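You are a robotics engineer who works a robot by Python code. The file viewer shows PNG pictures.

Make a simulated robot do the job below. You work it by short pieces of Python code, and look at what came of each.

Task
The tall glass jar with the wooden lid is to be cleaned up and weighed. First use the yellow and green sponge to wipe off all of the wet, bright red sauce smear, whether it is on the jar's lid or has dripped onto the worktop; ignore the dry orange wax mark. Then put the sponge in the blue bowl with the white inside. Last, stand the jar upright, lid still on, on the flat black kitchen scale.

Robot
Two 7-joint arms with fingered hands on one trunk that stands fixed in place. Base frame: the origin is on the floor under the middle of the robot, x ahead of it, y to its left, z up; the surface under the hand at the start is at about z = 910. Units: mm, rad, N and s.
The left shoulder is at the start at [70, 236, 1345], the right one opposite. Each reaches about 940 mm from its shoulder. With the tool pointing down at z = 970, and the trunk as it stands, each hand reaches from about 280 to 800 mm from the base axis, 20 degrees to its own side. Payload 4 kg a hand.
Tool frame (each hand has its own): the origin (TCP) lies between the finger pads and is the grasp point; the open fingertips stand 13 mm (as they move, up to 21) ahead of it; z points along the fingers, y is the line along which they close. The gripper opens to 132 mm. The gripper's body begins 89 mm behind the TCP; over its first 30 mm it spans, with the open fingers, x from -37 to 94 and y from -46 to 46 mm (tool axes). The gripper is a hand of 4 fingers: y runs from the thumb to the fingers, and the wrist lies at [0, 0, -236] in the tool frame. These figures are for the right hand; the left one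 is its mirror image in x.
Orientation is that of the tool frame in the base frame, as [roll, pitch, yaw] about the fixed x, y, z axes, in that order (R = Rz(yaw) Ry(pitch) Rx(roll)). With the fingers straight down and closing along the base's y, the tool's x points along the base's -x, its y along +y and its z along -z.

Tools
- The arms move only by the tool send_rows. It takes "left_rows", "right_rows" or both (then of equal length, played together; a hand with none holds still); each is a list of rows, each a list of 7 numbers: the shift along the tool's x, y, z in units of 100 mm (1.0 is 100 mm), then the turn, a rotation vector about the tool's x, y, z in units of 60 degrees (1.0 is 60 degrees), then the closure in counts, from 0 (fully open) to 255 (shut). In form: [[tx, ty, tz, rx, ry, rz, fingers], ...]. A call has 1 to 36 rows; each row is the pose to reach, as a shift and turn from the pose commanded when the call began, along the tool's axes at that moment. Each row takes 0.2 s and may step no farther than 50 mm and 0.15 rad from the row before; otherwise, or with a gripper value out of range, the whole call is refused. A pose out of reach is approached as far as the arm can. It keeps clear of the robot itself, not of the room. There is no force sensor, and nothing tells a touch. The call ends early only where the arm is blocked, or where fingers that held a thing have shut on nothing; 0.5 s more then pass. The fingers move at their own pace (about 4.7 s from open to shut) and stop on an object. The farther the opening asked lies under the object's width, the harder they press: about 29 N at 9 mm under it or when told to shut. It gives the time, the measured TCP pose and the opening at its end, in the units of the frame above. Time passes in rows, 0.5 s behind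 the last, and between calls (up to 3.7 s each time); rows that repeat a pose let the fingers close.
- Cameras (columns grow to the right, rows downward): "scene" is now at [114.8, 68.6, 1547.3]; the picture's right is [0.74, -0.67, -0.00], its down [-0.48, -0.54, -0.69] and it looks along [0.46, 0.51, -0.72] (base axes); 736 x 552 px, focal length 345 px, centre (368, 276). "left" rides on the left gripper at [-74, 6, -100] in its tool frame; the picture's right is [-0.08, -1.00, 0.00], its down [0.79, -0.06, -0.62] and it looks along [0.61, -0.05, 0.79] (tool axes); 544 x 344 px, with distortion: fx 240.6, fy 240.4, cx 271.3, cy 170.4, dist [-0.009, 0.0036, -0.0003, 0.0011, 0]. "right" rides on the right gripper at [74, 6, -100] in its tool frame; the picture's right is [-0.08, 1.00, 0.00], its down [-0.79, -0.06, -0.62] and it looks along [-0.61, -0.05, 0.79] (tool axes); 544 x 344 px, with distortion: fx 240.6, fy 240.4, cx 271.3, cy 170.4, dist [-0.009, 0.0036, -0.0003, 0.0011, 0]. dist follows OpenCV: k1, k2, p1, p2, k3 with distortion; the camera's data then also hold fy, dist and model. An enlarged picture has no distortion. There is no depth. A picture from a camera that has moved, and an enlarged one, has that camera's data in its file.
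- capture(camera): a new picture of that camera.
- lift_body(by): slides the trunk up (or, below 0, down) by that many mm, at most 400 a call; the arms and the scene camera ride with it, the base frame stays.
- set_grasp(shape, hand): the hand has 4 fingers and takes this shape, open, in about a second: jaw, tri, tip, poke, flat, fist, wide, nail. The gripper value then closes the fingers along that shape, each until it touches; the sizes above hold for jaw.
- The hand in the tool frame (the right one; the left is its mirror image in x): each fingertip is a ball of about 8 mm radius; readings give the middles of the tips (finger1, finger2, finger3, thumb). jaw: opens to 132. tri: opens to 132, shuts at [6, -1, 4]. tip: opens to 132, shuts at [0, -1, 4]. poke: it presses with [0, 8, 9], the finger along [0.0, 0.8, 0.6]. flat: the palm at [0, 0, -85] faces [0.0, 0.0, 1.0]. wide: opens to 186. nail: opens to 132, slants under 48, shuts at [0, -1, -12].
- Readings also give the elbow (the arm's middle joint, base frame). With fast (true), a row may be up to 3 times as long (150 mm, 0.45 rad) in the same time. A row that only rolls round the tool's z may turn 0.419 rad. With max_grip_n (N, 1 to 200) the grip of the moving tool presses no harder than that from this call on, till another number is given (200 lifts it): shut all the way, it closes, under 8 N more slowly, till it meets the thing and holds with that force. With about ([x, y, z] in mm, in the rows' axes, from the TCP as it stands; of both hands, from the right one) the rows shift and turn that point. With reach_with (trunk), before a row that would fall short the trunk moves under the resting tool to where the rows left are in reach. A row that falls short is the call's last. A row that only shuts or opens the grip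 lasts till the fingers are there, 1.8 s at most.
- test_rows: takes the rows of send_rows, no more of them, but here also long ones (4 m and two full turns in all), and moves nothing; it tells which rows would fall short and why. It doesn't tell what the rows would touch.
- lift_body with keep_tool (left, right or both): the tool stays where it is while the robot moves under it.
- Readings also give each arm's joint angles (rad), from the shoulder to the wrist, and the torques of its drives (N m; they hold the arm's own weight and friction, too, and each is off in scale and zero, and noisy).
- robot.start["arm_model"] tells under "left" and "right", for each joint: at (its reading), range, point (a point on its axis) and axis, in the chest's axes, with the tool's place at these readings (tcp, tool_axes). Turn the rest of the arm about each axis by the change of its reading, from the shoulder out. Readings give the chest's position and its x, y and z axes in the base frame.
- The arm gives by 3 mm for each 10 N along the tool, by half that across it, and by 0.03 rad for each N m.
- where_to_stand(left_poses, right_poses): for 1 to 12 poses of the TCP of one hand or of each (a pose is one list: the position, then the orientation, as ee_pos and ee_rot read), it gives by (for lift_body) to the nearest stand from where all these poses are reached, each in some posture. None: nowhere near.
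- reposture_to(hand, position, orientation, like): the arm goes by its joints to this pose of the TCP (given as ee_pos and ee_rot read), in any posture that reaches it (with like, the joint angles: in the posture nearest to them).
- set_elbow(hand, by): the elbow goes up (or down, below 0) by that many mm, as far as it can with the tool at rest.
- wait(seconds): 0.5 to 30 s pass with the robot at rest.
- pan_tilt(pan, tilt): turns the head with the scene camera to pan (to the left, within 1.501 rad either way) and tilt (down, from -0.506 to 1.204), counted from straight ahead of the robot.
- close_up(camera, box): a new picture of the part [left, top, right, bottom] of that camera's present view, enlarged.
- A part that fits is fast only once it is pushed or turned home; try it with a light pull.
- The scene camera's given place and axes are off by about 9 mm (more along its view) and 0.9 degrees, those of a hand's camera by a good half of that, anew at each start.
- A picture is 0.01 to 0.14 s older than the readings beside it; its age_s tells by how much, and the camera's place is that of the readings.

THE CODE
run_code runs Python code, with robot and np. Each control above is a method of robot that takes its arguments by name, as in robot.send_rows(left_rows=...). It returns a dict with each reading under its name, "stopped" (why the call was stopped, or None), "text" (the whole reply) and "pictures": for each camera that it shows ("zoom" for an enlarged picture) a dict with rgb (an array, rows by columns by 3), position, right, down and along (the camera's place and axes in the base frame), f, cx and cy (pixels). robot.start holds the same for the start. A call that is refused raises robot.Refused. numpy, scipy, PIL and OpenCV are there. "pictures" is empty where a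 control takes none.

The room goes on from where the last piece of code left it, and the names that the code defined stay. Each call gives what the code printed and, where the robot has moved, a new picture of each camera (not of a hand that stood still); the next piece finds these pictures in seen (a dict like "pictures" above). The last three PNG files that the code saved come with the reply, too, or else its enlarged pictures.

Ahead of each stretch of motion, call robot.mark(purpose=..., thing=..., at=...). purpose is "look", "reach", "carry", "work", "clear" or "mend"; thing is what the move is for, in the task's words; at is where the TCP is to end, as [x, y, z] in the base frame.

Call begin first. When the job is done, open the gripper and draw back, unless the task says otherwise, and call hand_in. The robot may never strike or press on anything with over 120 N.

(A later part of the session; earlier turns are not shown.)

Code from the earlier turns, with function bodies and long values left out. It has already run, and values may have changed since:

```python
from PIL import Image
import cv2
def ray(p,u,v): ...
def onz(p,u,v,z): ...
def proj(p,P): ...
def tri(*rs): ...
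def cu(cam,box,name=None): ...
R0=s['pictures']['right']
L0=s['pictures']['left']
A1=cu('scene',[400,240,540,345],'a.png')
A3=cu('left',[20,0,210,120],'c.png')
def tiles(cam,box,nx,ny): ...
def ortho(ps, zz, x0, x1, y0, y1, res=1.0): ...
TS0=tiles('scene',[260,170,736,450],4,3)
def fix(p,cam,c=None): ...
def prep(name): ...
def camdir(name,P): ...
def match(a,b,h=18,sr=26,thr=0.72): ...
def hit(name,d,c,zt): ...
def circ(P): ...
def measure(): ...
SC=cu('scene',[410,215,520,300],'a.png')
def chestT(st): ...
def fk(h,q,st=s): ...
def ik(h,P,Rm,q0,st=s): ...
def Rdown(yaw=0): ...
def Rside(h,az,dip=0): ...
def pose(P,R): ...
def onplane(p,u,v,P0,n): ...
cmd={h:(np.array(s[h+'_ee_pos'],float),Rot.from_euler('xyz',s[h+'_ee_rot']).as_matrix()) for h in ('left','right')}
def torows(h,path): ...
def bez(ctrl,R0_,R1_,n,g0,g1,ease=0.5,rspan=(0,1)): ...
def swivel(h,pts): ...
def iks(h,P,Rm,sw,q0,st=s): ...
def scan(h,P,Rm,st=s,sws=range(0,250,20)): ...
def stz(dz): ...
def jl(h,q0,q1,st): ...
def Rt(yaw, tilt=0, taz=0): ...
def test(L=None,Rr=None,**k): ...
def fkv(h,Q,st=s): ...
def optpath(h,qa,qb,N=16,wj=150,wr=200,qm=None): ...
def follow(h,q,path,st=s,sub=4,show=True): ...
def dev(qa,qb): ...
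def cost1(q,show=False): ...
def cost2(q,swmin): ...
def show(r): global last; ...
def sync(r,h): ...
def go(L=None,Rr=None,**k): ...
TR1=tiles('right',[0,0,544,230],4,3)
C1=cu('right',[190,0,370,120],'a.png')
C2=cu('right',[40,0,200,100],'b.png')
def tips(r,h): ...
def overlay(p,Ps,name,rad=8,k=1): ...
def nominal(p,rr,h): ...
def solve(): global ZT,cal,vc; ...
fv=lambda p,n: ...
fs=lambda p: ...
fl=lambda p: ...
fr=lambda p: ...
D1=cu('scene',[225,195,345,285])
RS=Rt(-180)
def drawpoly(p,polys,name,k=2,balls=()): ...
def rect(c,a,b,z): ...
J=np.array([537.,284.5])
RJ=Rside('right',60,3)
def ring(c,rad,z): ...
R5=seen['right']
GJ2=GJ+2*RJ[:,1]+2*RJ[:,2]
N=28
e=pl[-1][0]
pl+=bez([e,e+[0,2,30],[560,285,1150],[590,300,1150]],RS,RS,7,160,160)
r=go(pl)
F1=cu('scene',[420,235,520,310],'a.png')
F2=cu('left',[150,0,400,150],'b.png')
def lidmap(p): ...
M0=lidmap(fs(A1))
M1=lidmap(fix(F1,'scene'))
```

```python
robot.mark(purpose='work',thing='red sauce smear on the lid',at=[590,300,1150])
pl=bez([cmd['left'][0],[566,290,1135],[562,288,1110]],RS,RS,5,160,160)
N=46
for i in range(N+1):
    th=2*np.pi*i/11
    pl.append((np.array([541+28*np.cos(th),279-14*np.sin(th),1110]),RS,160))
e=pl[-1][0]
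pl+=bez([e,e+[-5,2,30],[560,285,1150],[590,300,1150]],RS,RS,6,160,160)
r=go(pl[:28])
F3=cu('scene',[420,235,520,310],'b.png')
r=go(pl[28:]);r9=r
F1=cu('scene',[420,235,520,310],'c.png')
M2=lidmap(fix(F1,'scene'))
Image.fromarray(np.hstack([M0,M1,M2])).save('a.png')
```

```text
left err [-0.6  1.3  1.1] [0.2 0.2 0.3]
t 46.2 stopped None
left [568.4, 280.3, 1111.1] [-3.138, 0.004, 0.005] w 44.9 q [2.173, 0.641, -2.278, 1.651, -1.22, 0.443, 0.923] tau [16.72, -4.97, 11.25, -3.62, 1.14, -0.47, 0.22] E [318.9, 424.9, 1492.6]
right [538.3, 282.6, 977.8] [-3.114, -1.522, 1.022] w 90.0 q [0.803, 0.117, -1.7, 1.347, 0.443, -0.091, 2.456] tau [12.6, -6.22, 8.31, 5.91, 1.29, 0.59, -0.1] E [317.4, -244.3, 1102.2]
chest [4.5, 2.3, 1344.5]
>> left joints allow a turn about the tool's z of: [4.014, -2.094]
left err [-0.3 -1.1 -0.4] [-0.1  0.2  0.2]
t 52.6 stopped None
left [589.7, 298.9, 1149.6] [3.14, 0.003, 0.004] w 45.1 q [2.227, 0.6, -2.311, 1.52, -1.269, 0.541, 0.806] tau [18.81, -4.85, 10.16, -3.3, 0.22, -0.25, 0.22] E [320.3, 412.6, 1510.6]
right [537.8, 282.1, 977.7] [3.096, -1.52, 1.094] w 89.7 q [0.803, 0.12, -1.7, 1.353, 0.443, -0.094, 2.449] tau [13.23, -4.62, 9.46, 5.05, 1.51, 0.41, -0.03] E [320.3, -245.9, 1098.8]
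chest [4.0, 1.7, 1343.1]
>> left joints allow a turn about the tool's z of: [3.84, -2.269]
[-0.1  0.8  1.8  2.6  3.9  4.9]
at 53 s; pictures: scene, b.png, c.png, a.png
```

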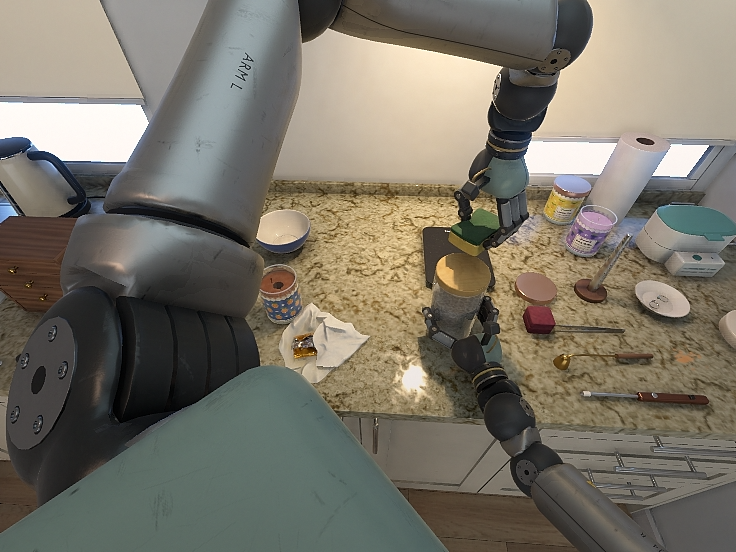

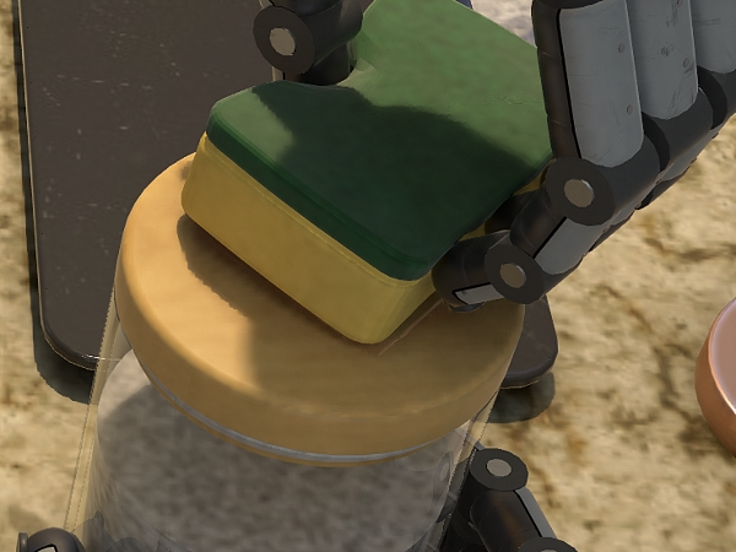

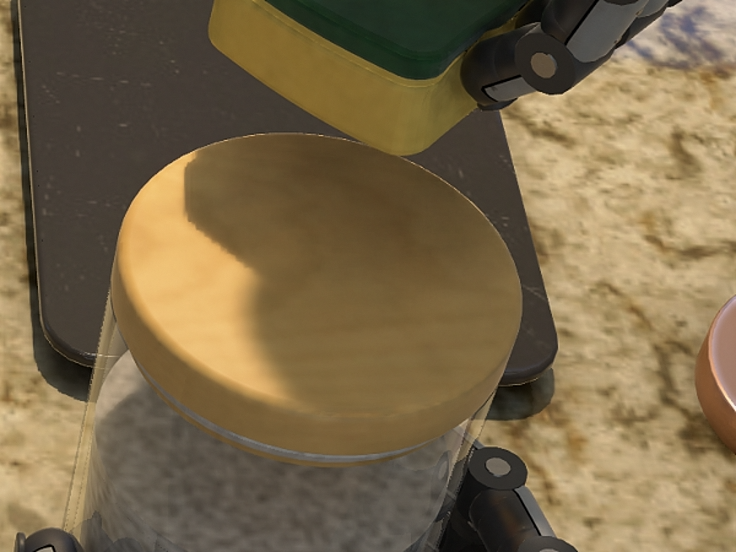

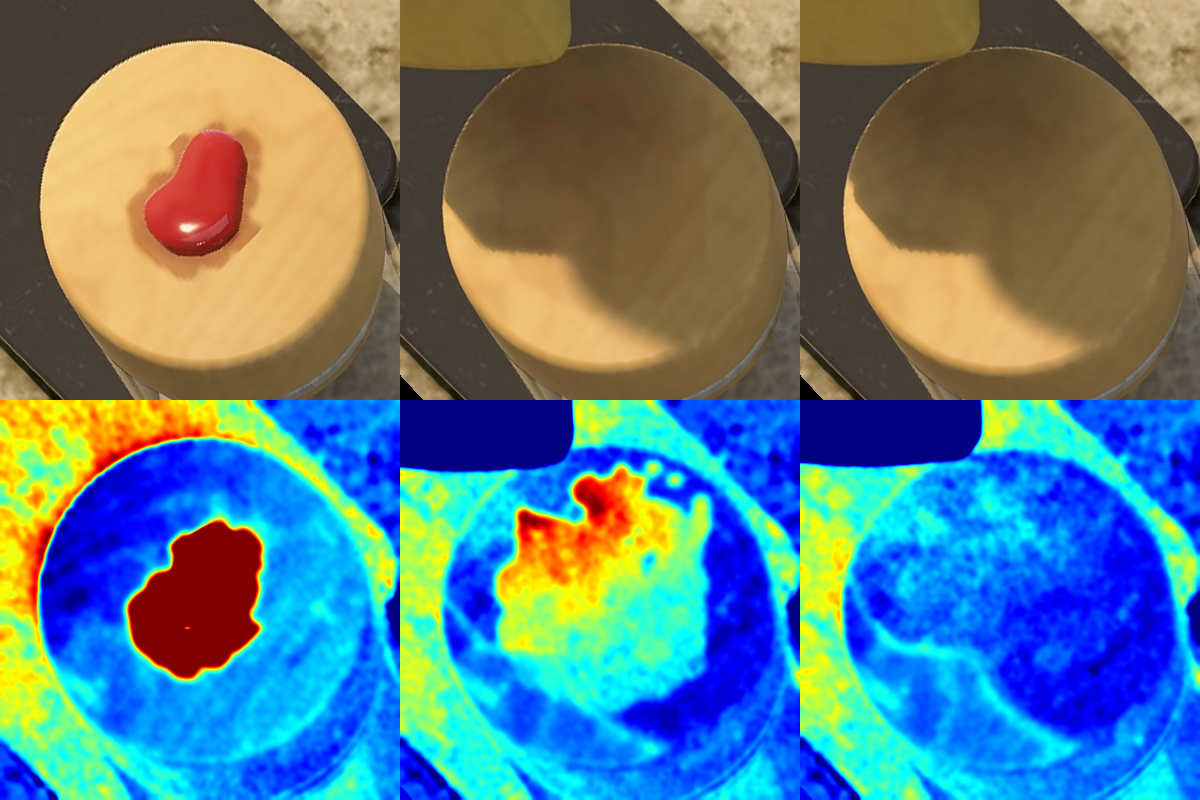

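```python
f1=lambda p:fv(p,'R1')
for zz in (975,978,981,984):
    print(zz,circ([onz(fl(A3),*uv,zz) for uv in [(119,3),(109,60),(135,155),(215,238),(320,273),(390,245),(421,170)]]),
      circ([onz(f1(C2),*uv,zz) for uv in [(228,108),(270,80),(330,65),(385,60),(424,70),(380,98),(310,113),(255,118)]]),
      circ([onz(fix(D1,'scene'),*uv,zz) for uv in [(188,170),(172,220),(205,275),(310,308),(420,289),(500,237),(524,178),(500,127),(447,98)]]))
print('bowl floor',circ([onz(fl(A3),*uv,922) for uv in [(302,41),(260,88),(285,150),(342,174),(384,130),(360,70)]]),[circ([onz(fix(D1,'scene'),*uv,zz) for uv in [(298,295),(325,260),(385,245),(425,253),(445,268)]]) for zz in (918,922,926)])
print('logo',tri(ray(fs(SC),290,107),ray(f1(C1),360,107)))
print('T',tri(ray(f1(C1),401,188),ray(fr(R0),404,127.5),ray(fix(R5,'right'),383,97.5)))
Image.fromarray(ortho([fs(p) for p in TS0],931,550,900,230,580,.5)).save('a.png')
Image.fromarray(ortho([f1(p) for p in TR1],931,550,900,230,580,.5)).save('b.png')
print('candle',tri(ray(fl(L0),241,135),ray(f1(C2),121,127)))
BW=np.array([411,750.])
for yaw,tilt in ((-90,15),(-60,15),(-40,15),(-40,20)):
    L=[([565,490,1140],Rt(-175,5,60)),([480,660,1110],Rt((yaw-175)/2,tilt+5,55)),([*(BW-[8,14]),1060],Rt(yaw,tilt+3,55)),([*BW,972],Rt(yaw,tilt,55)),([*(BW-[10,18]),1070],Rt(yaw,tilt+3,55)),([440,560,1130],Rside('left',-10,50)),([420,370,1060],Rside('left',-20,18)),([537,284,1015],Rside('left',-20,10)),([537,284,1060],Rside('left',-20,10)),([730,412,1060],Rside('left',0,10)),([730,412,1030],Rside('left',0,10))]
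    print(yaw,tilt,test(L))
follow('left',r9['left_joint angles'],L)
```

```text
975 (array([410.7, 757.9]), np.float64(75.3), np.float64(1.7)) (array([415. , 783.5]), np.float64(77.5), np.float64(2.2)) (array([415.7, 759.2]), np.float64(74.9), np.float64(0.6))
978 (array([411.5, 756.1]), np.float64(74.7), np.float64(1.7)) (array([414.2, 768.1]), np.float64(76.1), np.float64(2.2)) (array([414.1, 755.6]), np.float64(74.5), np.float64(0.6))
981 (array([412.2, 754.4]), np.float64(74.2), np.float64(1.7)) (array([413.4, 752.8]), np.float64(74.7), np.float64(2.2)) (array([412.5, 752. ]), np.float64(74.1), np.float64(0.6))
984 (array([412.9, 752.6]), np.float64(73.6), np.float64(1.7)) (array([412.6, 737.4]), np.float64(73.3), np.float64(2.1)) (array([410.9, 748.4]), np.float64(73.7), np.float64(0.6))
bowl floor (array([413. , 753.9]), np.float64(34.9), np.float64(1.5)) [(array([414.9, 758.2]), np.float64(34.2), np.float64(0.7)), (array([413. , 753.9]), np.float64(34.0), np.float64(0.7)), (array([411.1, 749.5]), np.float64(33.8), np.float64(0.7))]
logo (array([784.4, 475.4, 929.8]), [0.2, 0.2])
T (array([696.5, 311.7, 932.8]), [1.3, 0.5, 0.9])
candle (array([ 293.8,  564.4, 1018. ]), [3.3, 3.3])
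-90 15 left hand would fall short: row 3, 8, 9, 10, 11 (row 3: joint 3, 5 at its end (1 is at the shoulder); short by 64.0 mm and 0.401 rad; another posture of the arm reaches the last pose; with reach_with the robot looks for a place from which the rows are in reach)
-60 15 left hand would fall short: row 3, 8, 9, 10, 11 (row 3: joint 3, 5 at its end (1 is at the shoulder); short by 62.0 mm and 0.524 rad; another posture of the arm reaches the last pose; with reach_with the robot looks for a place from which the rows are in reach)
-40 15 left hand would fall short: row 3, 8, 9, 10, 11 (row 3: joint 3, 5 at its end (1 is at the shoulder); short by 59.0 mm and 0.576 rad; another posture of the arm reaches the last pose; with reach_with the robot looks for a place from which the rows are in reach)
-40 20 left hand would fall short: row 3, 8, 9, 10, 11 (row 3: joint 3, 5 at its end (1 is at the shoulder); short by 80.0 mm and 0.803 rad; another posture of the arm reaches the last pose; with reach_with the robot looks for a place from which the rows are in reach)
[ 565.  490. 1140.] [ 2.32  0.84 -2.54  1.41 -1.28  0.43  0.5 ] 0.0 E [ 265.  483. 1494.] W [ 555.  472. 1376.]
[ 480.  660. 1110.] [ 2.61  1.44 -2.56  1.63 -1.4  -0.27  1.38] 0.0 E [ 124.  577. 1388.] W [ 423.  578. 1324.]
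[ 403.  736. 1060.] [ 2.51  1.76 -2.29  1.51 -1.47 -0.44  2.17] 0.0 E [  61.  581. 1300.] W [ 350.  660. 1278.]
[411. 750. 972.] [ 2.37  1.63 -2.57  1.37 -1.11 -0.23  2.17] 0.0 E [  85.  583. 1325.] W [ 365.  684. 1194.]
[ 401.  732. 1070.] [ 2.34  1.74 -2.13  1.54 -1.47 -0.4   2.21] 0.0 E [  58.  582. 1312.] W [ 348.  656. 1288.]
[ 440.  560. 1130.] [ 2.37  2.02 -1.93  1.97 -1.36 -0.03  2.95] 0.0 E [ -10.  560. 1248.] W [ 290.  587. 1311.]
[ 420.  370. 1060.] [ 2.21  2.57 -2.42  2.34 -0.52  0.03  2.4 ] 0.0 E [-142.  441. 1161.] W [ 209.  447. 1133.]
[ 537.  284. 1015.] [ 2.63  2.57 -2.57  2.19 -0.78 -0.04  2.39] 96.4 E [ -46.  438. 1088.] W [ 293.  440. 1131.]
[ 537.  284. 1060.] [ 2.66  2.57 -2.57  2.27 -0.77 -0.11  2.46] 73.7 E [ -37.  438. 1084.] W [ 297.  423. 1156.]
[ 730.  412. 1060.] [ 2.97  2.57 -2.57  1.91 -0.74 -0.23  2.37] 155.9 E [  46.  438. 1064.] W [ 371.  506. 1153.]
[ 730.  412. 1030.] [ 2.97  2.57 -2.57  1.86 -0.76 -0.19  2.34] 164.5 E [  46.  438. 1064.] W [ 372.  516. 1139.]
at 53 s; pictures: scene, a.png, b.png
```

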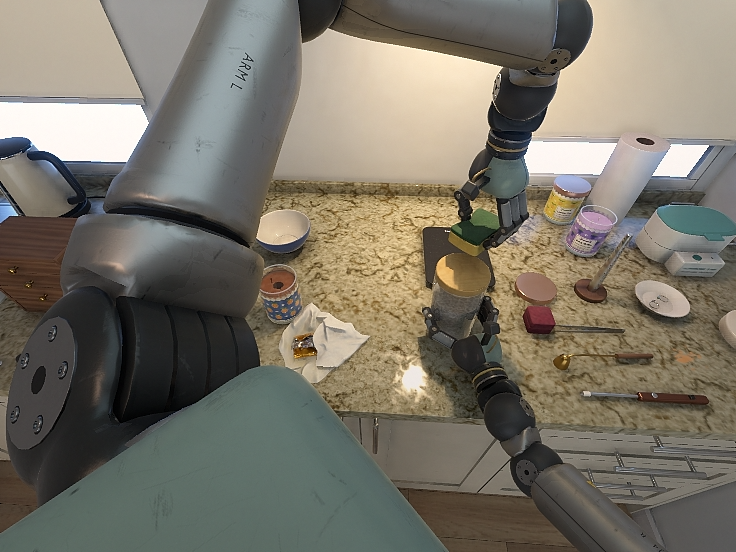

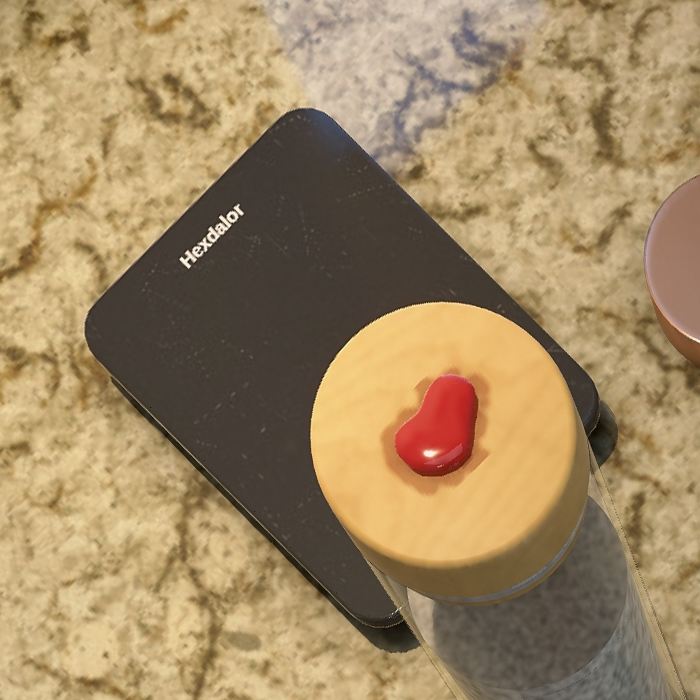

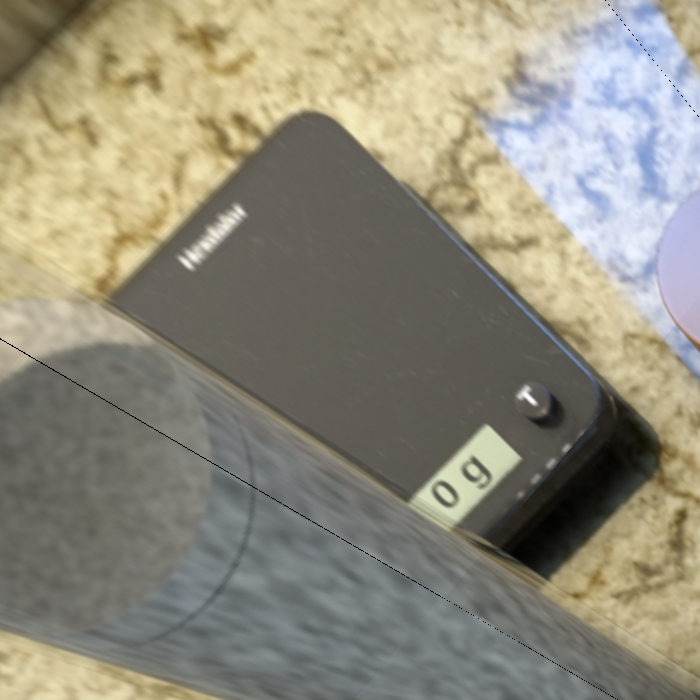

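```python
BW=np.array([413,754.]);SCL=np.array([726,416.])
for yaw,tilt,taz in ((-90,12,55),(-60,12,55),(-60,12,90),(-40,12,55)):
  for az in (-10,5):
    RG=Rside('left',az,10);GL=np.r_[J,1015]
    L=[([565,490,1125],Rt(-175,3,60)),([500,660,1060],Rt((yaw-175)/2,tilt-2,taz)),([*(BW+[5,-10]),1025],Rt(yaw,tilt,taz)),([*BW,972],Rt(yaw,tilt,taz)),([*(BW-[5,8]),1020],Rt(yaw,tilt,taz)),([540,600,1070],Rt(yaw/2,25,20)),([480,420,1130],Rside('left',az-10,45)),(GL-110*RG[:,2]+[0,20,20],Rside('left',az,18)),(GL,RG),(GL+[0,0,45],RG),([*SCL,1060],RG),([*SCL,1030],RG)]
    print(yaw,tilt,taz,az,test(L))
follow('left',r9['left_joint angles'],L)
```

```text
-90 12 55 -10 left hand would fall short: row 7, 8, 9, 10, 11, 12 (row 7: joint 5, 7 at its end (1 is at the shoulder); short by 16.0 mm and 0.052 rad; another posture of the arm reaches the last pose; with reach_with the robot looks for a place from which the rows are in reach)
-90 12 55 5 left hand would fall short: row 7, 8, 9, 10, 11, 12 (row 7: joint 1, 5, 7 at its end (1 is at the shoulder); short by 67.0 mm and 0.332 rad; another posture of the arm reaches the last pose; with reach_with the robot looks for a place from which the rows are in reach)
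-60 12 55 -10 left hand would fall short: row 7, 8, 9, 10, 11, 12 (row 7: joint 5, 7 at its end (1 is at the shoulder); short by 24.0 mm and 0.07 rad; another posture of the arm reaches the last pose; with reach_with the robot looks for a place from which the rows are in reach)
-60 12 55 5 left hand would fall short: row 7, 8, 9, 10, 11, 12 (row 7: joint 3, 7 at its end (1 is at the shoulder); short by 100.0 mm and 0.384 rad; another posture of the arm reaches the last pose; with reach_with the robot looks for a place from which the rows are in reach)
-60 12 90 -10 left hand would fall short: row 7, 8, 9, 10, 11, 12 (row 7: joint 5, 7 at its end (1 is at the shoulder); short by 24.0 mm and 0.07 rad; another posture of the arm reaches the last pose; with reach_with the robot looks for a place from which the rows are in reach)
-60 12 90 5 left hand would fall short: row 7, 8, 9, 10, 11, 12 (row 7: joint 3, 7 at its end (1 is at the shoulder); short by 99.0 mm and 0.384 rad; another posture of the arm reaches the last pose; with reach_with the robot looks for a place from which the rows are in reach)
-40 12 55 -10 left hand would fall short: row 7, 8, 9, 10, 11, 12 (row 7: joint 5, 7 at its end (1 is at the shoulder); short by 33.0 mm and 0.07 rad; another posture of the arm reaches the last pose; with reach_with the robot looks for a place from which the rows are in reach)
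-40 12 55 5 left hand would fall short: row 7, 8, 9, 10, 11, 12 (row 7: joint 3, 7 at its end (1 is at the shoulder); short by 153.0 mm and 0.524 rad; another posture of the arm reaches the last pose; with reach_with the robot looks for a place from which the rows are in reach)
[ 565.  490. 1125.] [ 2.29  0.85 -2.54  1.39 -1.26  0.46  0.48] 0.0 E [ 270.  483. 1487.] W [ 559.  479. 1361.]
[ 500.  660. 1060.] [ 2.27  1.2  -2.55  1.28 -1.24  0.17  1.29] 0.0 E [ 196.  552. 1419.] W [ 477.  626. 1293.]
[ 418.  744. 1025.] [ 2.33  1.48 -2.48  1.21 -1.29 -0.02  2.16] 0.0 E [ 123.  579. 1364.] W [ 390.  704. 1256.]
[413. 754. 972.] [ 2.18  1.45 -2.55  1.18 -1.09  0.07  2.2 ] 0.0 E [ 134.  578. 1359.] W [ 385.  714. 1203.]
[ 408.  746. 1020.] [ 2.34  1.52 -2.46  1.23 -1.3  -0.05  2.14] 0.0 E [ 113.  581. 1355.] W [ 380.  706. 1251.]
[ 540.  600. 1070.] [ 2.32  1.43 -2.39  1.63 -1.11 -0.13  2.95] 0.0 E [ 135.  576. 1376.] W [ 446.  566. 1284.]
[ 480.  420. 1130.] [ 2.93  2.4  -2.34  2.28 -1.47 -0.44  3.  ] 49.8 E [  39.  485. 1105.] W [ 300.  462. 1253.]
[ 429.  295. 1054.] [ 2.25  2.57 -2.57  2.51 -0.37 -0.42  2.53] 86.9 E [-133.  438. 1148.] W [ 218.  379. 1161.]
[ 537.  284. 1015.] [ 2.53  2.57 -2.57  2.41 -0.6  -0.44  2.6 ] 147.0 E [ -71.  438. 1100.] W [ 268.  394. 1172.]
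[ 537.  284. 1060.] [ 2.59  2.57 -2.57  2.48 -0.63 -0.54  2.65] 125.2 E [ -56.  438. 1092.] W [ 270.  376. 1198.]
[ 726.  416. 1060.] [ 2.97  2.57 -2.57  1.93 -0.72 -0.29  2.4 ] 158.6 E [  46.  438. 1064.] W [ 371.  503. 1159.]
[ 726.  416. 1030.] [ 2.97  2.57 -2.57  1.88 -0.74 -0.25  2.37] 167.6 E [  46.  438. 1064.] W [ 372.  513. 1145.]
at 53 s; pictures: scene
```

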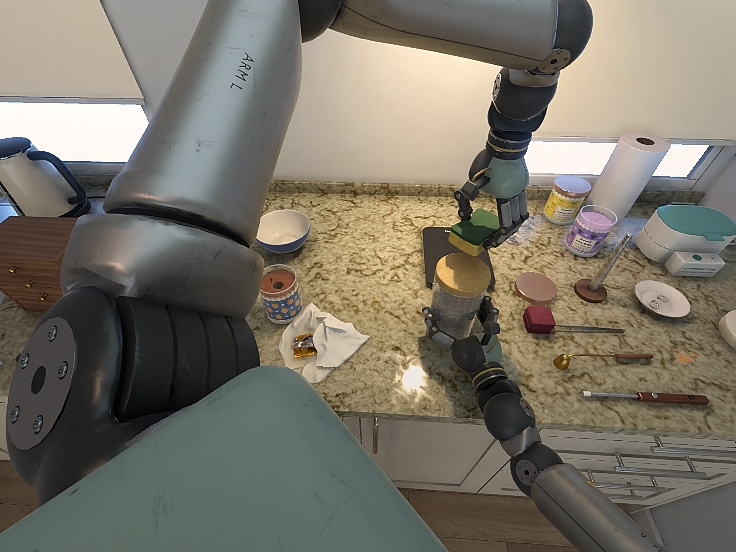

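```python
robot.mark(purpose='carry',thing='yellow and green sponge',at=[413,754,972])
pl=bez([cmd['left'][0],[588,400,1140],[565,490,1125]],RS,Rt(-175,3,60),8,160,160)
r=go(pl);r10=r
F1=cu('scene',[420,235,520,310],'b.png')
M3=lidmap(fix(F1,'scene'))
Image.fromarray(np.hstack([M0,M2,M3])).save('a.png')
F2=cu('left',[0,0,240,152],'c.png')
```

```text
left err [-1.2  2.5  0.5] [-0.1  0.1  0. ]
t 54.7 stopped None
left [563.8, 492.5, 1125.5] [-3.1, -0.029, 0.087] w 45.1 q [2.271, 0.881, -2.468, 1.396, -1.323, 0.417, 0.468] tau [16.67, -9.75, 10.13, -3.34, 0.29, -0.16, 0.32] E [267.6, 493.6, 1476.6]
right [536.8, 281.1, 977.5] [3.103, -1.522, 1.084] w 89.7 q [0.803, 0.122, -1.7, 1.353, 0.443, -0.091, 2.45] tau [13.29, -5.4, 9.73, 4.49, 1.54, 0.36, -0.02] E [315.1, -246.4, 1099.9]
chest [4.0, 1.7, 1345.4]
>> left joints allow a turn about the tool's z of: [3.491, -2.443]
[-1.3  0.4  1.6  2.2  2.9  4. ]
at 55 s; pictures: scene, left, b.png, a.png, c.png
```

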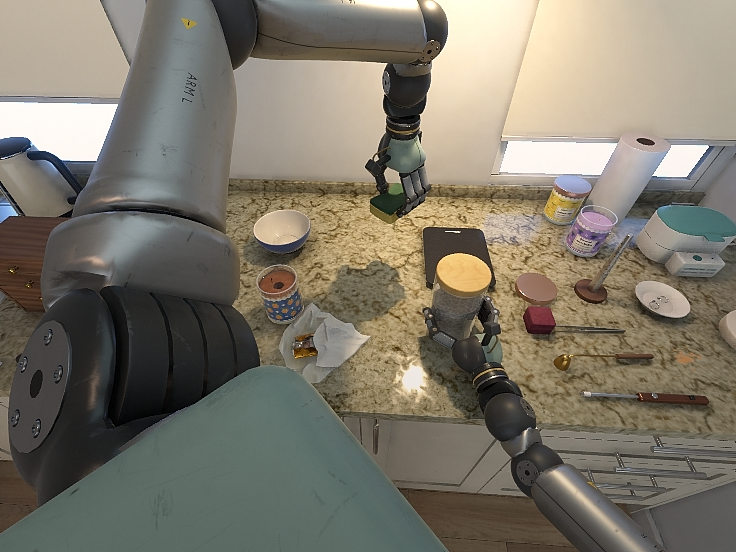

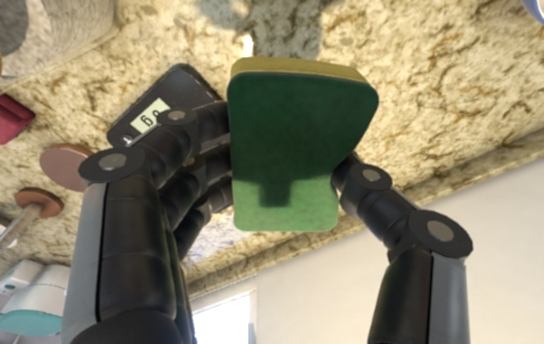

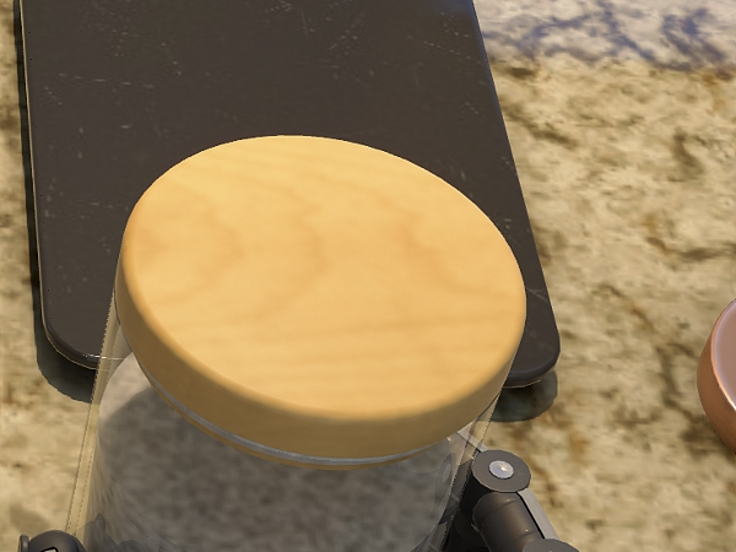

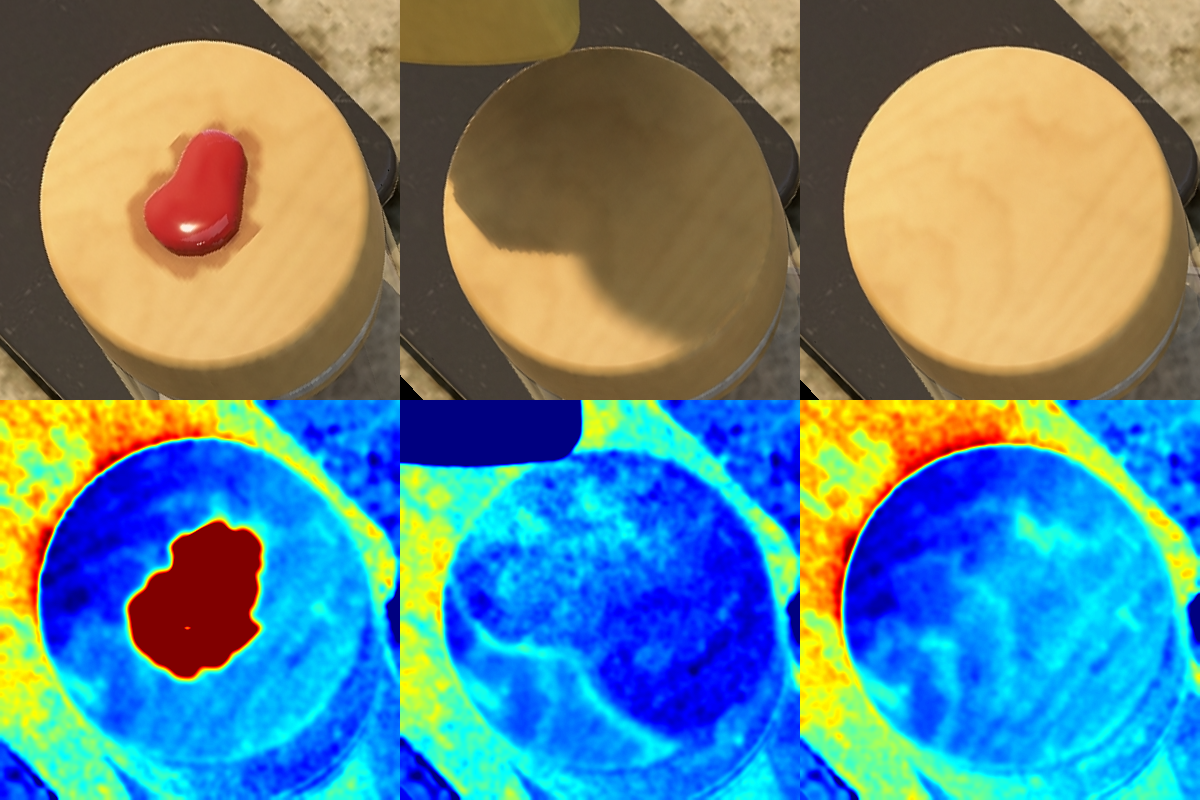

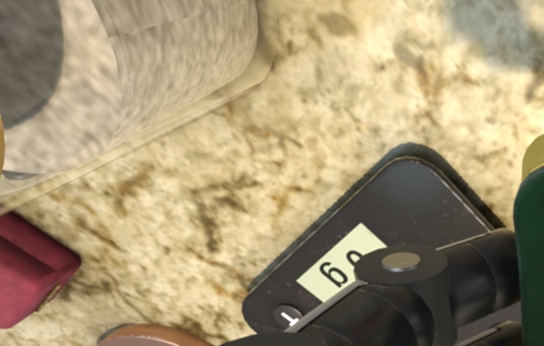

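```python
def lido(p): return ortho([p],1091,J[0]-60,J[0]+60,J[1]-60,J[1]+60,0.3).astype(np.float32)
i0=lido(fs(A1));i1=np.mean([lido(fix(cu('scene',[400,240,540,345]),'scene')) for _ in range(3)],0)
def cen(i):
    m=((i[...,0]>190)&(i[...,0]-i[...,2]>90)).astype(np.uint8)
    c=max(cv2.findContours(m,cv2.RETR_EXTERNAL,cv2.CHAIN_APPROX_NONE)[0],key=cv2.contourArea);M=cv2.moments(c);return np.array([M['m10'],M['m01']])/M['m00']
d=cen(i0)-cen(i1);print(d)
i1=cv2.warpAffine(i1,np.float32([[1,0,d[0]],[0,1,d[1]]]),i1.shape[1::-1])
b0=cv2.GaussianBlur(i0,(0,0),2)+1;b1=cv2.GaussianBlur(i1,(0,0),2)+1
dd=np.log(b1[...,0]/b1[...,1])-np.log(b0[...,0]/b0[...,1])
ref=np.median(dd[220:280,320:340]);print(ref*100,[round(float((np.median(dd[a:b,c:e])-ref)*100),2) for a,b,c,e in ((80,110,180,220),(120,150,120,150),(140,200,275,300),(290,310,180,230),(180,220,60,90))])
hm=cv2.applyColorMap(np.clip((dd-ref+0.03)/0.06*255,0,255).astype(np.uint8),cv2.COLORMAP_JET)[...,::-1]
Image.fromarray(np.hstack([i1.astype(np.uint8),hm])).save('a.png')
cu('scene',[380,270,560,405],'b.png')
for yaw in (-90,-60,-40):
    q1,e=ik('left',np.array([410,748,1030.]),Rt(yaw,12,55),np.array([2.3,1.48,-2.48,1.2,-1.3,0,2]))
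    for az in (-20,0):
        RG=Rside('left',az,12)
        for sw in (60,80):
            q2,e2=iks('left',np.r_[J,1030]-110*RG[:,2],RG,sw,np.array([.1,1.1,-1.1,2.2,.6,-.5,2.2]))
            print(yaw,az,sw,q2,round(e,1),round(e2,1),dev(q1,q2))
```

```text
[-4.  -6.5]
-0.9170376 [0.17, 0.33, 0.68, 0.2, 0.42]
-90 -20 60 [-0.8  0.5  0.5  2.3 -0.4  0.   2.2] 0.0 0.0 (np.float64(264.0), np.float64(952.0), array([562., 169., 956.]), np.float64(1048.0), np.float64(836.0))
-90 -20 80 [-1.   0.8  0.4  2.3 -0.   0.   2.3] 0.0 0.0 (np.float64(213.0), np.float64(918.0), array([554., 244., 918.]), np.float64(908.0), np.float64(836.0))
-90 0 60 [-0.8  0.8 -0.2  2.5  0.7 -0.3  1.9] 0.0 0.0 (np.float64(233.0), np.float64(894.0), array([557., 209., 896.]), np.float64(1037.0), np.float64(845.0))
-90 0 80 [-0.6  1.1 -0.7  2.5  1.  -0.4  1.9] 0.0 0.0 (np.float64(210.0), np.float64(905.0), array([569., 310., 905.]), np.float64(869.0), np.float64(848.0))
-60 -20 60 [-0.8  0.5  0.5  2.3 -0.4  0.   2.2] 0.0 0.0 (np.float64(262.0), np.float64(952.0), array([562., 170., 956.]), np.float64(1044.0), np.float64(836.0))
-60 -20 80 [-1.   0.8  0.4  2.3 -0.   0.   2.3] 0.0 0.0 (np.float64(211.0), np.float64(918.0), array([554., 246., 918.]), np.float64(905.0), np.float64(836.0))
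-60 0 60 [-0.8  0.8 -0.2  2.5  0.7 -0.3  1.9] 0.0 0.0 (np.float64(232.0), np.float64(894.0), array([557., 210., 896.]), np.float64(1034.0), np.float64(845.0))
-60 0 80 [-0.6  1.1 -0.7  2.5  1.  -0.4  1.9] 0.0 0.0 (np.float64(210.0), np.float64(905.0), array([569., 311., 905.]), np.float64(868.0), np.float64(848.0))
-40 -20 60 [-0.8  0.5  0.5  2.3 -0.4  0.   2.2] 0.0 0.0 (np.float64(261.0), np.float64(952.0), array([563., 171., 956.]), np.float64(1041.0), np.float64(836.0))
-40 -20 80 [-1.   0.8  0.4  2.3 -0.   0.   2.3] 0.0 0.0 (np.float64(211.0), np.float64(918.0), array([554., 247., 918.]), np.float64(903.0), np.float64(836.0))
-40 0 60 [-0.8  0.8 -0.2  2.5  0.7 -0.3  1.9] 0.0 0.0 (np.float64(231.0), np.float64(894.0), array([557., 211., 896.]), np.float64(1033.0), np.float64(845.0))
-40 0 80 [-0.6  1.1 -0.7  2.5  1.  -0.4  1.9] 0.0 0.0 (np.float64(210.0), np.float64(905.0), array([569., 311., 905.]), np.float64(867.0), np.float64(848.0))
at 55 s; pictures: a.png, b.png
```

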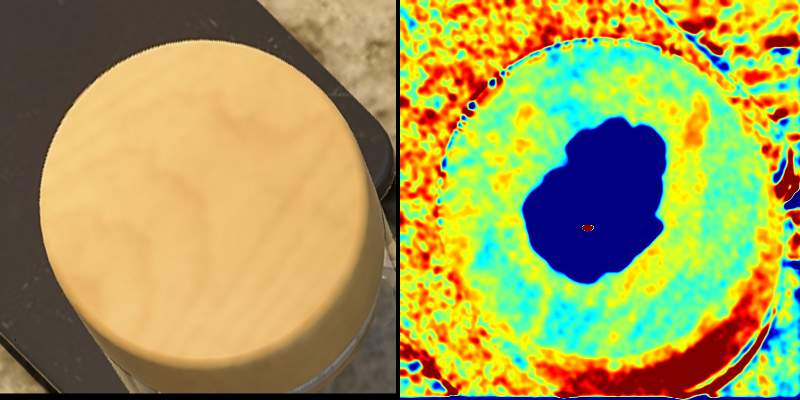

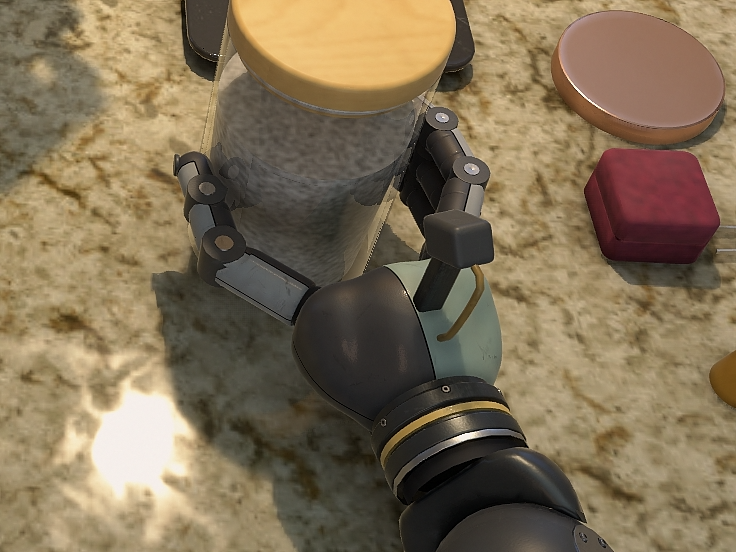

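```python
robot.mark(purpose='work',thing='red sauce smear on the lid',at=[541,289,1110])
def oval(i): 
    th=2*np.pi*i/10;return (np.array([541+28*np.cos(th),274-15*np.sin(th),1110]),RS,160)
pl=bez([cmd['left'][0],[565,380,1140],[563,290,1150],[563,285,1135],[564,283,1111]],cmd['left'][1],RS,10,160,160,ease=.8,rspan=(0,.6))
print(np.array([p[0] for p in pl]))
pl+=[oval(i) for i in range(0,26)]
r=go(pl)
RB=Rt(-60,12,55)
pl=[oval(i) for i in range(26,38)];e=pl[-1][0]
pl+=bez([e,e+[2,4,22],[545,330,1140]],RS,RS,3,160,160,ease=0)
pl2=bez([pl[-1][0],[570,470,1140],[520,700,1050],[BW[0]-3,BW[1]-6,1030]],RS,RB,21,160,160,rspan=(.1,1))
tt=test(pl+pl2);print(tt)
if 'short' not in tt and 'REFUSED' not in tt and r['stopped'] is None:
    r=go(pl)
    robot.mark(purpose='carry',thing='yellow and green sponge',at=[413,754,972])
    r=go(pl2);r11=r
```

```text
[[ 565.   480.6 1126.3]
 [ 565.   462.7 1128.7]
 [ 564.8  438.3 1131.8]
 [ 564.6  409.7 1135.1]
 [ 564.4  378.9 1138.1]
 [ 564.   348.  1139.9]
 [ 563.6  319.2 1139.4]
 [ 563.4  295.4 1133.9]
 [ 563.7  284.4 1120.4]
 [ 564.   283.  1111. ]]
left err [-0.2 -2.7  0.3] [-0.3 -0.3  0.1]
t 62.2 stopped None
left [512.8, 271.3, 1110.3] [3.136, -0.005, 0.002] w 45.1 q [2.189, 0.78, -2.176, 1.894, -1.286, 0.353, 1.037] tau [13.41, -4.61, 8.68, -2.26, -0.91, 0.37, 0.14] E [296.2, 459.1, 1483.0]
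right [536.4, 281.6, 977.6] [3.029, -1.522, 1.16] w 89.6 q [0.813, 0.117, -1.716, 1.351, 0.454, -0.098, 2.459] tau [13.78, -3.88, 10.42, 4.32, 1.62, 0.39, 0.14] E [318.0, -245.9, 1102.1]
chest [3.8, 1.4, 1344.3]
>> left joints allow a turn about the tool's z of: [4.014, -1.92]
every row is in reach
left err [ 2.3 -2.4  2.4] [-0.4  0.1  0.1]
t 65.7 stopped None
left [547.3, 327.6, 1142.4] [3.135, 0.001, 0.002] w 44.9 q [2.236, 0.785, -2.231, 1.689, -1.356, 0.431, 0.799] tau [17.71, -6.8, 11.09, -2.86, 0.16, -0.17, 0.21] E [288.7, 462.8, 1493.4]
right [537.1, 281.6, 977.5] [3.098, -1.521, 1.091] w 89.6 q [0.812, 0.119, -1.714, 1.351, 0.454, -0.096, 2.461] tau [13.59, -4.61, 10.04, 4.47, 1.62, 0.49, 0.06] E [318.7, -246.1, 1105.2]
chest [4.1, 3.2, 1343.9]
>> left joints allow a turn about the tool's z of: [3.84, -2.094]
left err [-3.8 -1.3  0.5] [-0.2  0.2 -0.2]
t 70.4 stopped None
left [406.2, 746.7, 1030.5] [2.956, -0.087, 2.099] w 44.6 q [2.217, 1.548, -2.25, 1.237, -1.375, -0.101, 1.77] tau [7.81, -15.39, 12.18, -1.11, 0.52, -0.2, 0.14] E [107.8, 579.5, 1347.1]
right [537.2, 281.6, 977.5] [3.098, -1.523, 1.09] w 89.6 q [0.812, 0.12, -1.712, 1.351, 0.452, -0.094, 2.463] tau [13.21, -4.65, 9.75, 5.06, 1.79, 0.33, -0.04] E [320.6, -248.4, 1104.8]
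chest [4.5, 3.5, 1344.8]
>> left joints allow a turn about the tool's z of: [4.712, -1.222]
at 70 s; pictures: scene, left
```

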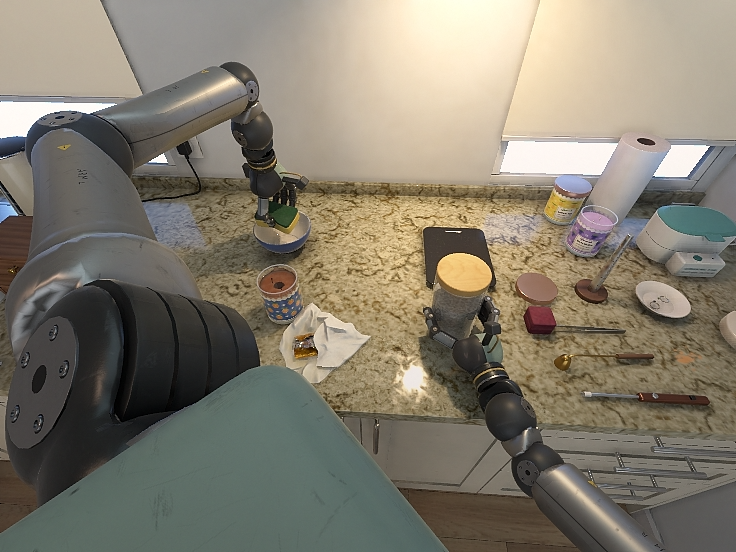

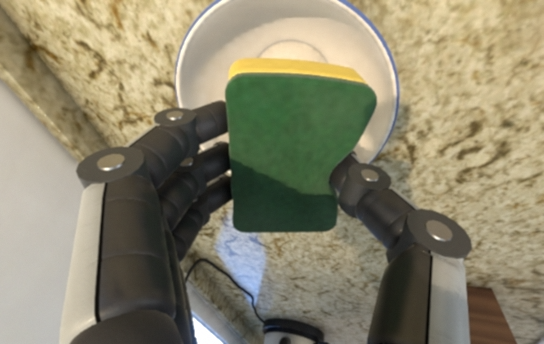

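```python
i1=np.mean([lido(fix(cu('scene',[400,240,540,345]),'scene')) for _ in range(3)],0)
d=cen(i0)-cen(i1);print(d)
i1=cv2.warpAffine(i1,np.float32([[1,0,d[0]],[0,1,d[1]]]),i1.shape[1::-1]);b1=cv2.GaussianBlur(i1,(0,0),2)+1
dd=np.log(b1[...,0]/b1[...,1])-np.log(b0[...,0]/b0[...,1])
ref=np.median(dd[220:280,320:340]);print(ref*100,[round(float((np.median(dd[a:b,c:e])-ref)*100),2) for a,b,c,e in ((80,110,180,220),(120,150,120,150),(140,200,275,300),(290,310,180,230),(180,220,60,90))])
hm=cv2.applyColorMap(np.clip((dd-ref+0.03)/0.06*255,0,255).astype(np.uint8),cv2.COLORMAP_JET)[...,::-1]
Image.fromarray(np.hstack([i1.astype(np.uint8),hm])).save('a.png')
drawpoly(fix(seen['left'],'left'),[ring(BW,74,981),ring(BW,34,922)],'b.png')
print(r['left_fingertips'])
# bowl inner profile (r,z), estimate
prof=np.array([[0,922],[34,922],[47,931],[57,943],[65,957],[70,971],[72,981]])
dense=np.vstack([np.linspace(prof[i],prof[i+1],20) for i in range(len(prof)-1)])
def clr(X):
    q=np.array([np.linalg.norm(X[:2]-BW),X[2]]);d=np.linalg.norm(dense-q,axis=1).min()
    return d if (q[1]>np.interp(q[0],prof[:,0],prof[:,1])) else -d
for zz in (976,972,968):
  for off in (0,-3):
    T=np.r_[BW,zz]+off*np.r_[RB[:2,1],0]
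    fg=min(clr(T+RB@[x,y,z_])-rad for x in(-23,23) for y,z_,rad in((46,5,8),(58,-12,10),(58,-46,11)))
    tb=min(clr(T+RB@[0,-y,z_])-rad for y,z_,rad in((48,4,8),(60,-13,10),(62,-46,12)))
    sg=[round(clr(T+RB@[x,y,24]),1) for x in(-44,44) for y in (22,-38)]
    print(zz,off,round(fg,1),round(tb,1),np.array(sg))
```

```text
[-1.6 -5.6]
-1.0445334 [-0.94, -0.78, -0.06, -0.3, -0.24]
[[-23.2, 30.2, 4.9], [-0.1, 29.4, 6.4], [23.2, 30.2, 5.7], [-0.1, -33.5, 3.9]]
976 0 9.7 -0.3 [11.3  2.4 12.6  3.2]
976 -3 11.4 -3.2 [12.6  1.1 13.8  1.6]
972 0 6.7 -1.1 [ 9.3 -0.4 10.6  1.2]
972 -3 8.7 -4.0 [10.6 -1.6 11.8 -0.4]
968 0 4.2 -2.4 [ 6.9 -2.7  8.6 -1.1]
968 -3 6.5 -5.2 [ 8.  -4.1  9.8 -2.5]
at 70 s; pictures: a.png, b.png
```

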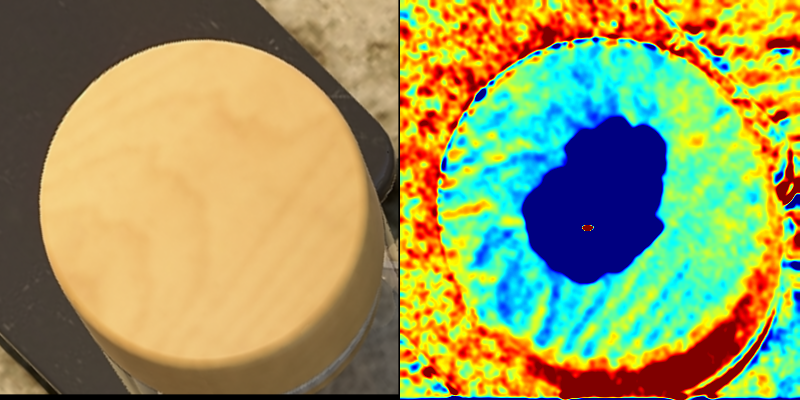

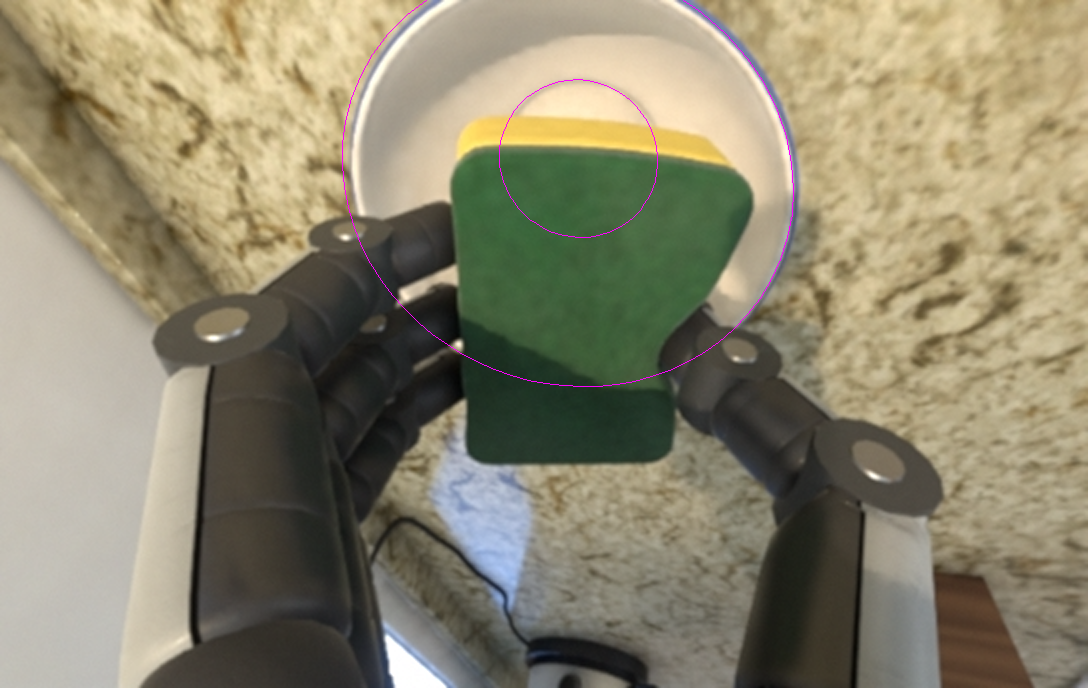

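```python
T=np.r_[BW+5*RB[:2,1],972]
robot.mark(purpose='carry',thing='yellow and green sponge',at=[float(v) for v in T.round()])
pl=bez([cmd['left'][0],T+[0,0,25],T],RB,RB,8,160,160)+[(T,RB,106)]*8
pr=[(GJ2,RJ,0)]*8+bez([GJ2,GJ2-150*RJ[:,2],[430,40,1020]],RJ,Rside('right',60,8),8,0,0)
r=go(pl,pr);r12=r
print(r['left_fingertips'])
cu('scene',[235,185,335,260],'a.png')
```

```text
left err [-0.6 -1.8  0.6] [-0.2  0.2 -0.3]
right err [-2.2 -2.   3.2] [ 0.2 -0.  -0.2]
t 74.7 stopped None
left [416.7, 754.6, 972.6] [2.956, -0.087, 2.097] w 78.5 q [1.88, 1.48, -2.159, 1.162, -1.155, 0.009, 1.794] tau [7.99, -8.13, 10.76, -1.75, 0.61, -0.14, 0.14] E [132.0, 576.7, 1347.2]
right [427.8, 38.0, 1023.2] [-3.131, -1.434, 1.034] w 131.9 q [0.841, 0.904, -1.854, 2.176, 0.496, -0.133, 2.311] tau [9.59, 4.32, 8.18, 6.48, 1.17, 0.68, 0.04] E [241.9, -491.4, 1179.0]
chest [3.4, 3.1, 1344.4]
>> left joints allow a turn about the tool's z of: [4.712, -1.222]
>> right joints allow a turn about the tool's z of: [0.698, -5.411]
[[-23.0, 46.9, 5.1], [-0.1, 46.7, 5.1], [23.1, 46.7, 5.7], [0.4, -48.0, 3.9]]
at 75 s; pictures: scene, right, left, a.png
```

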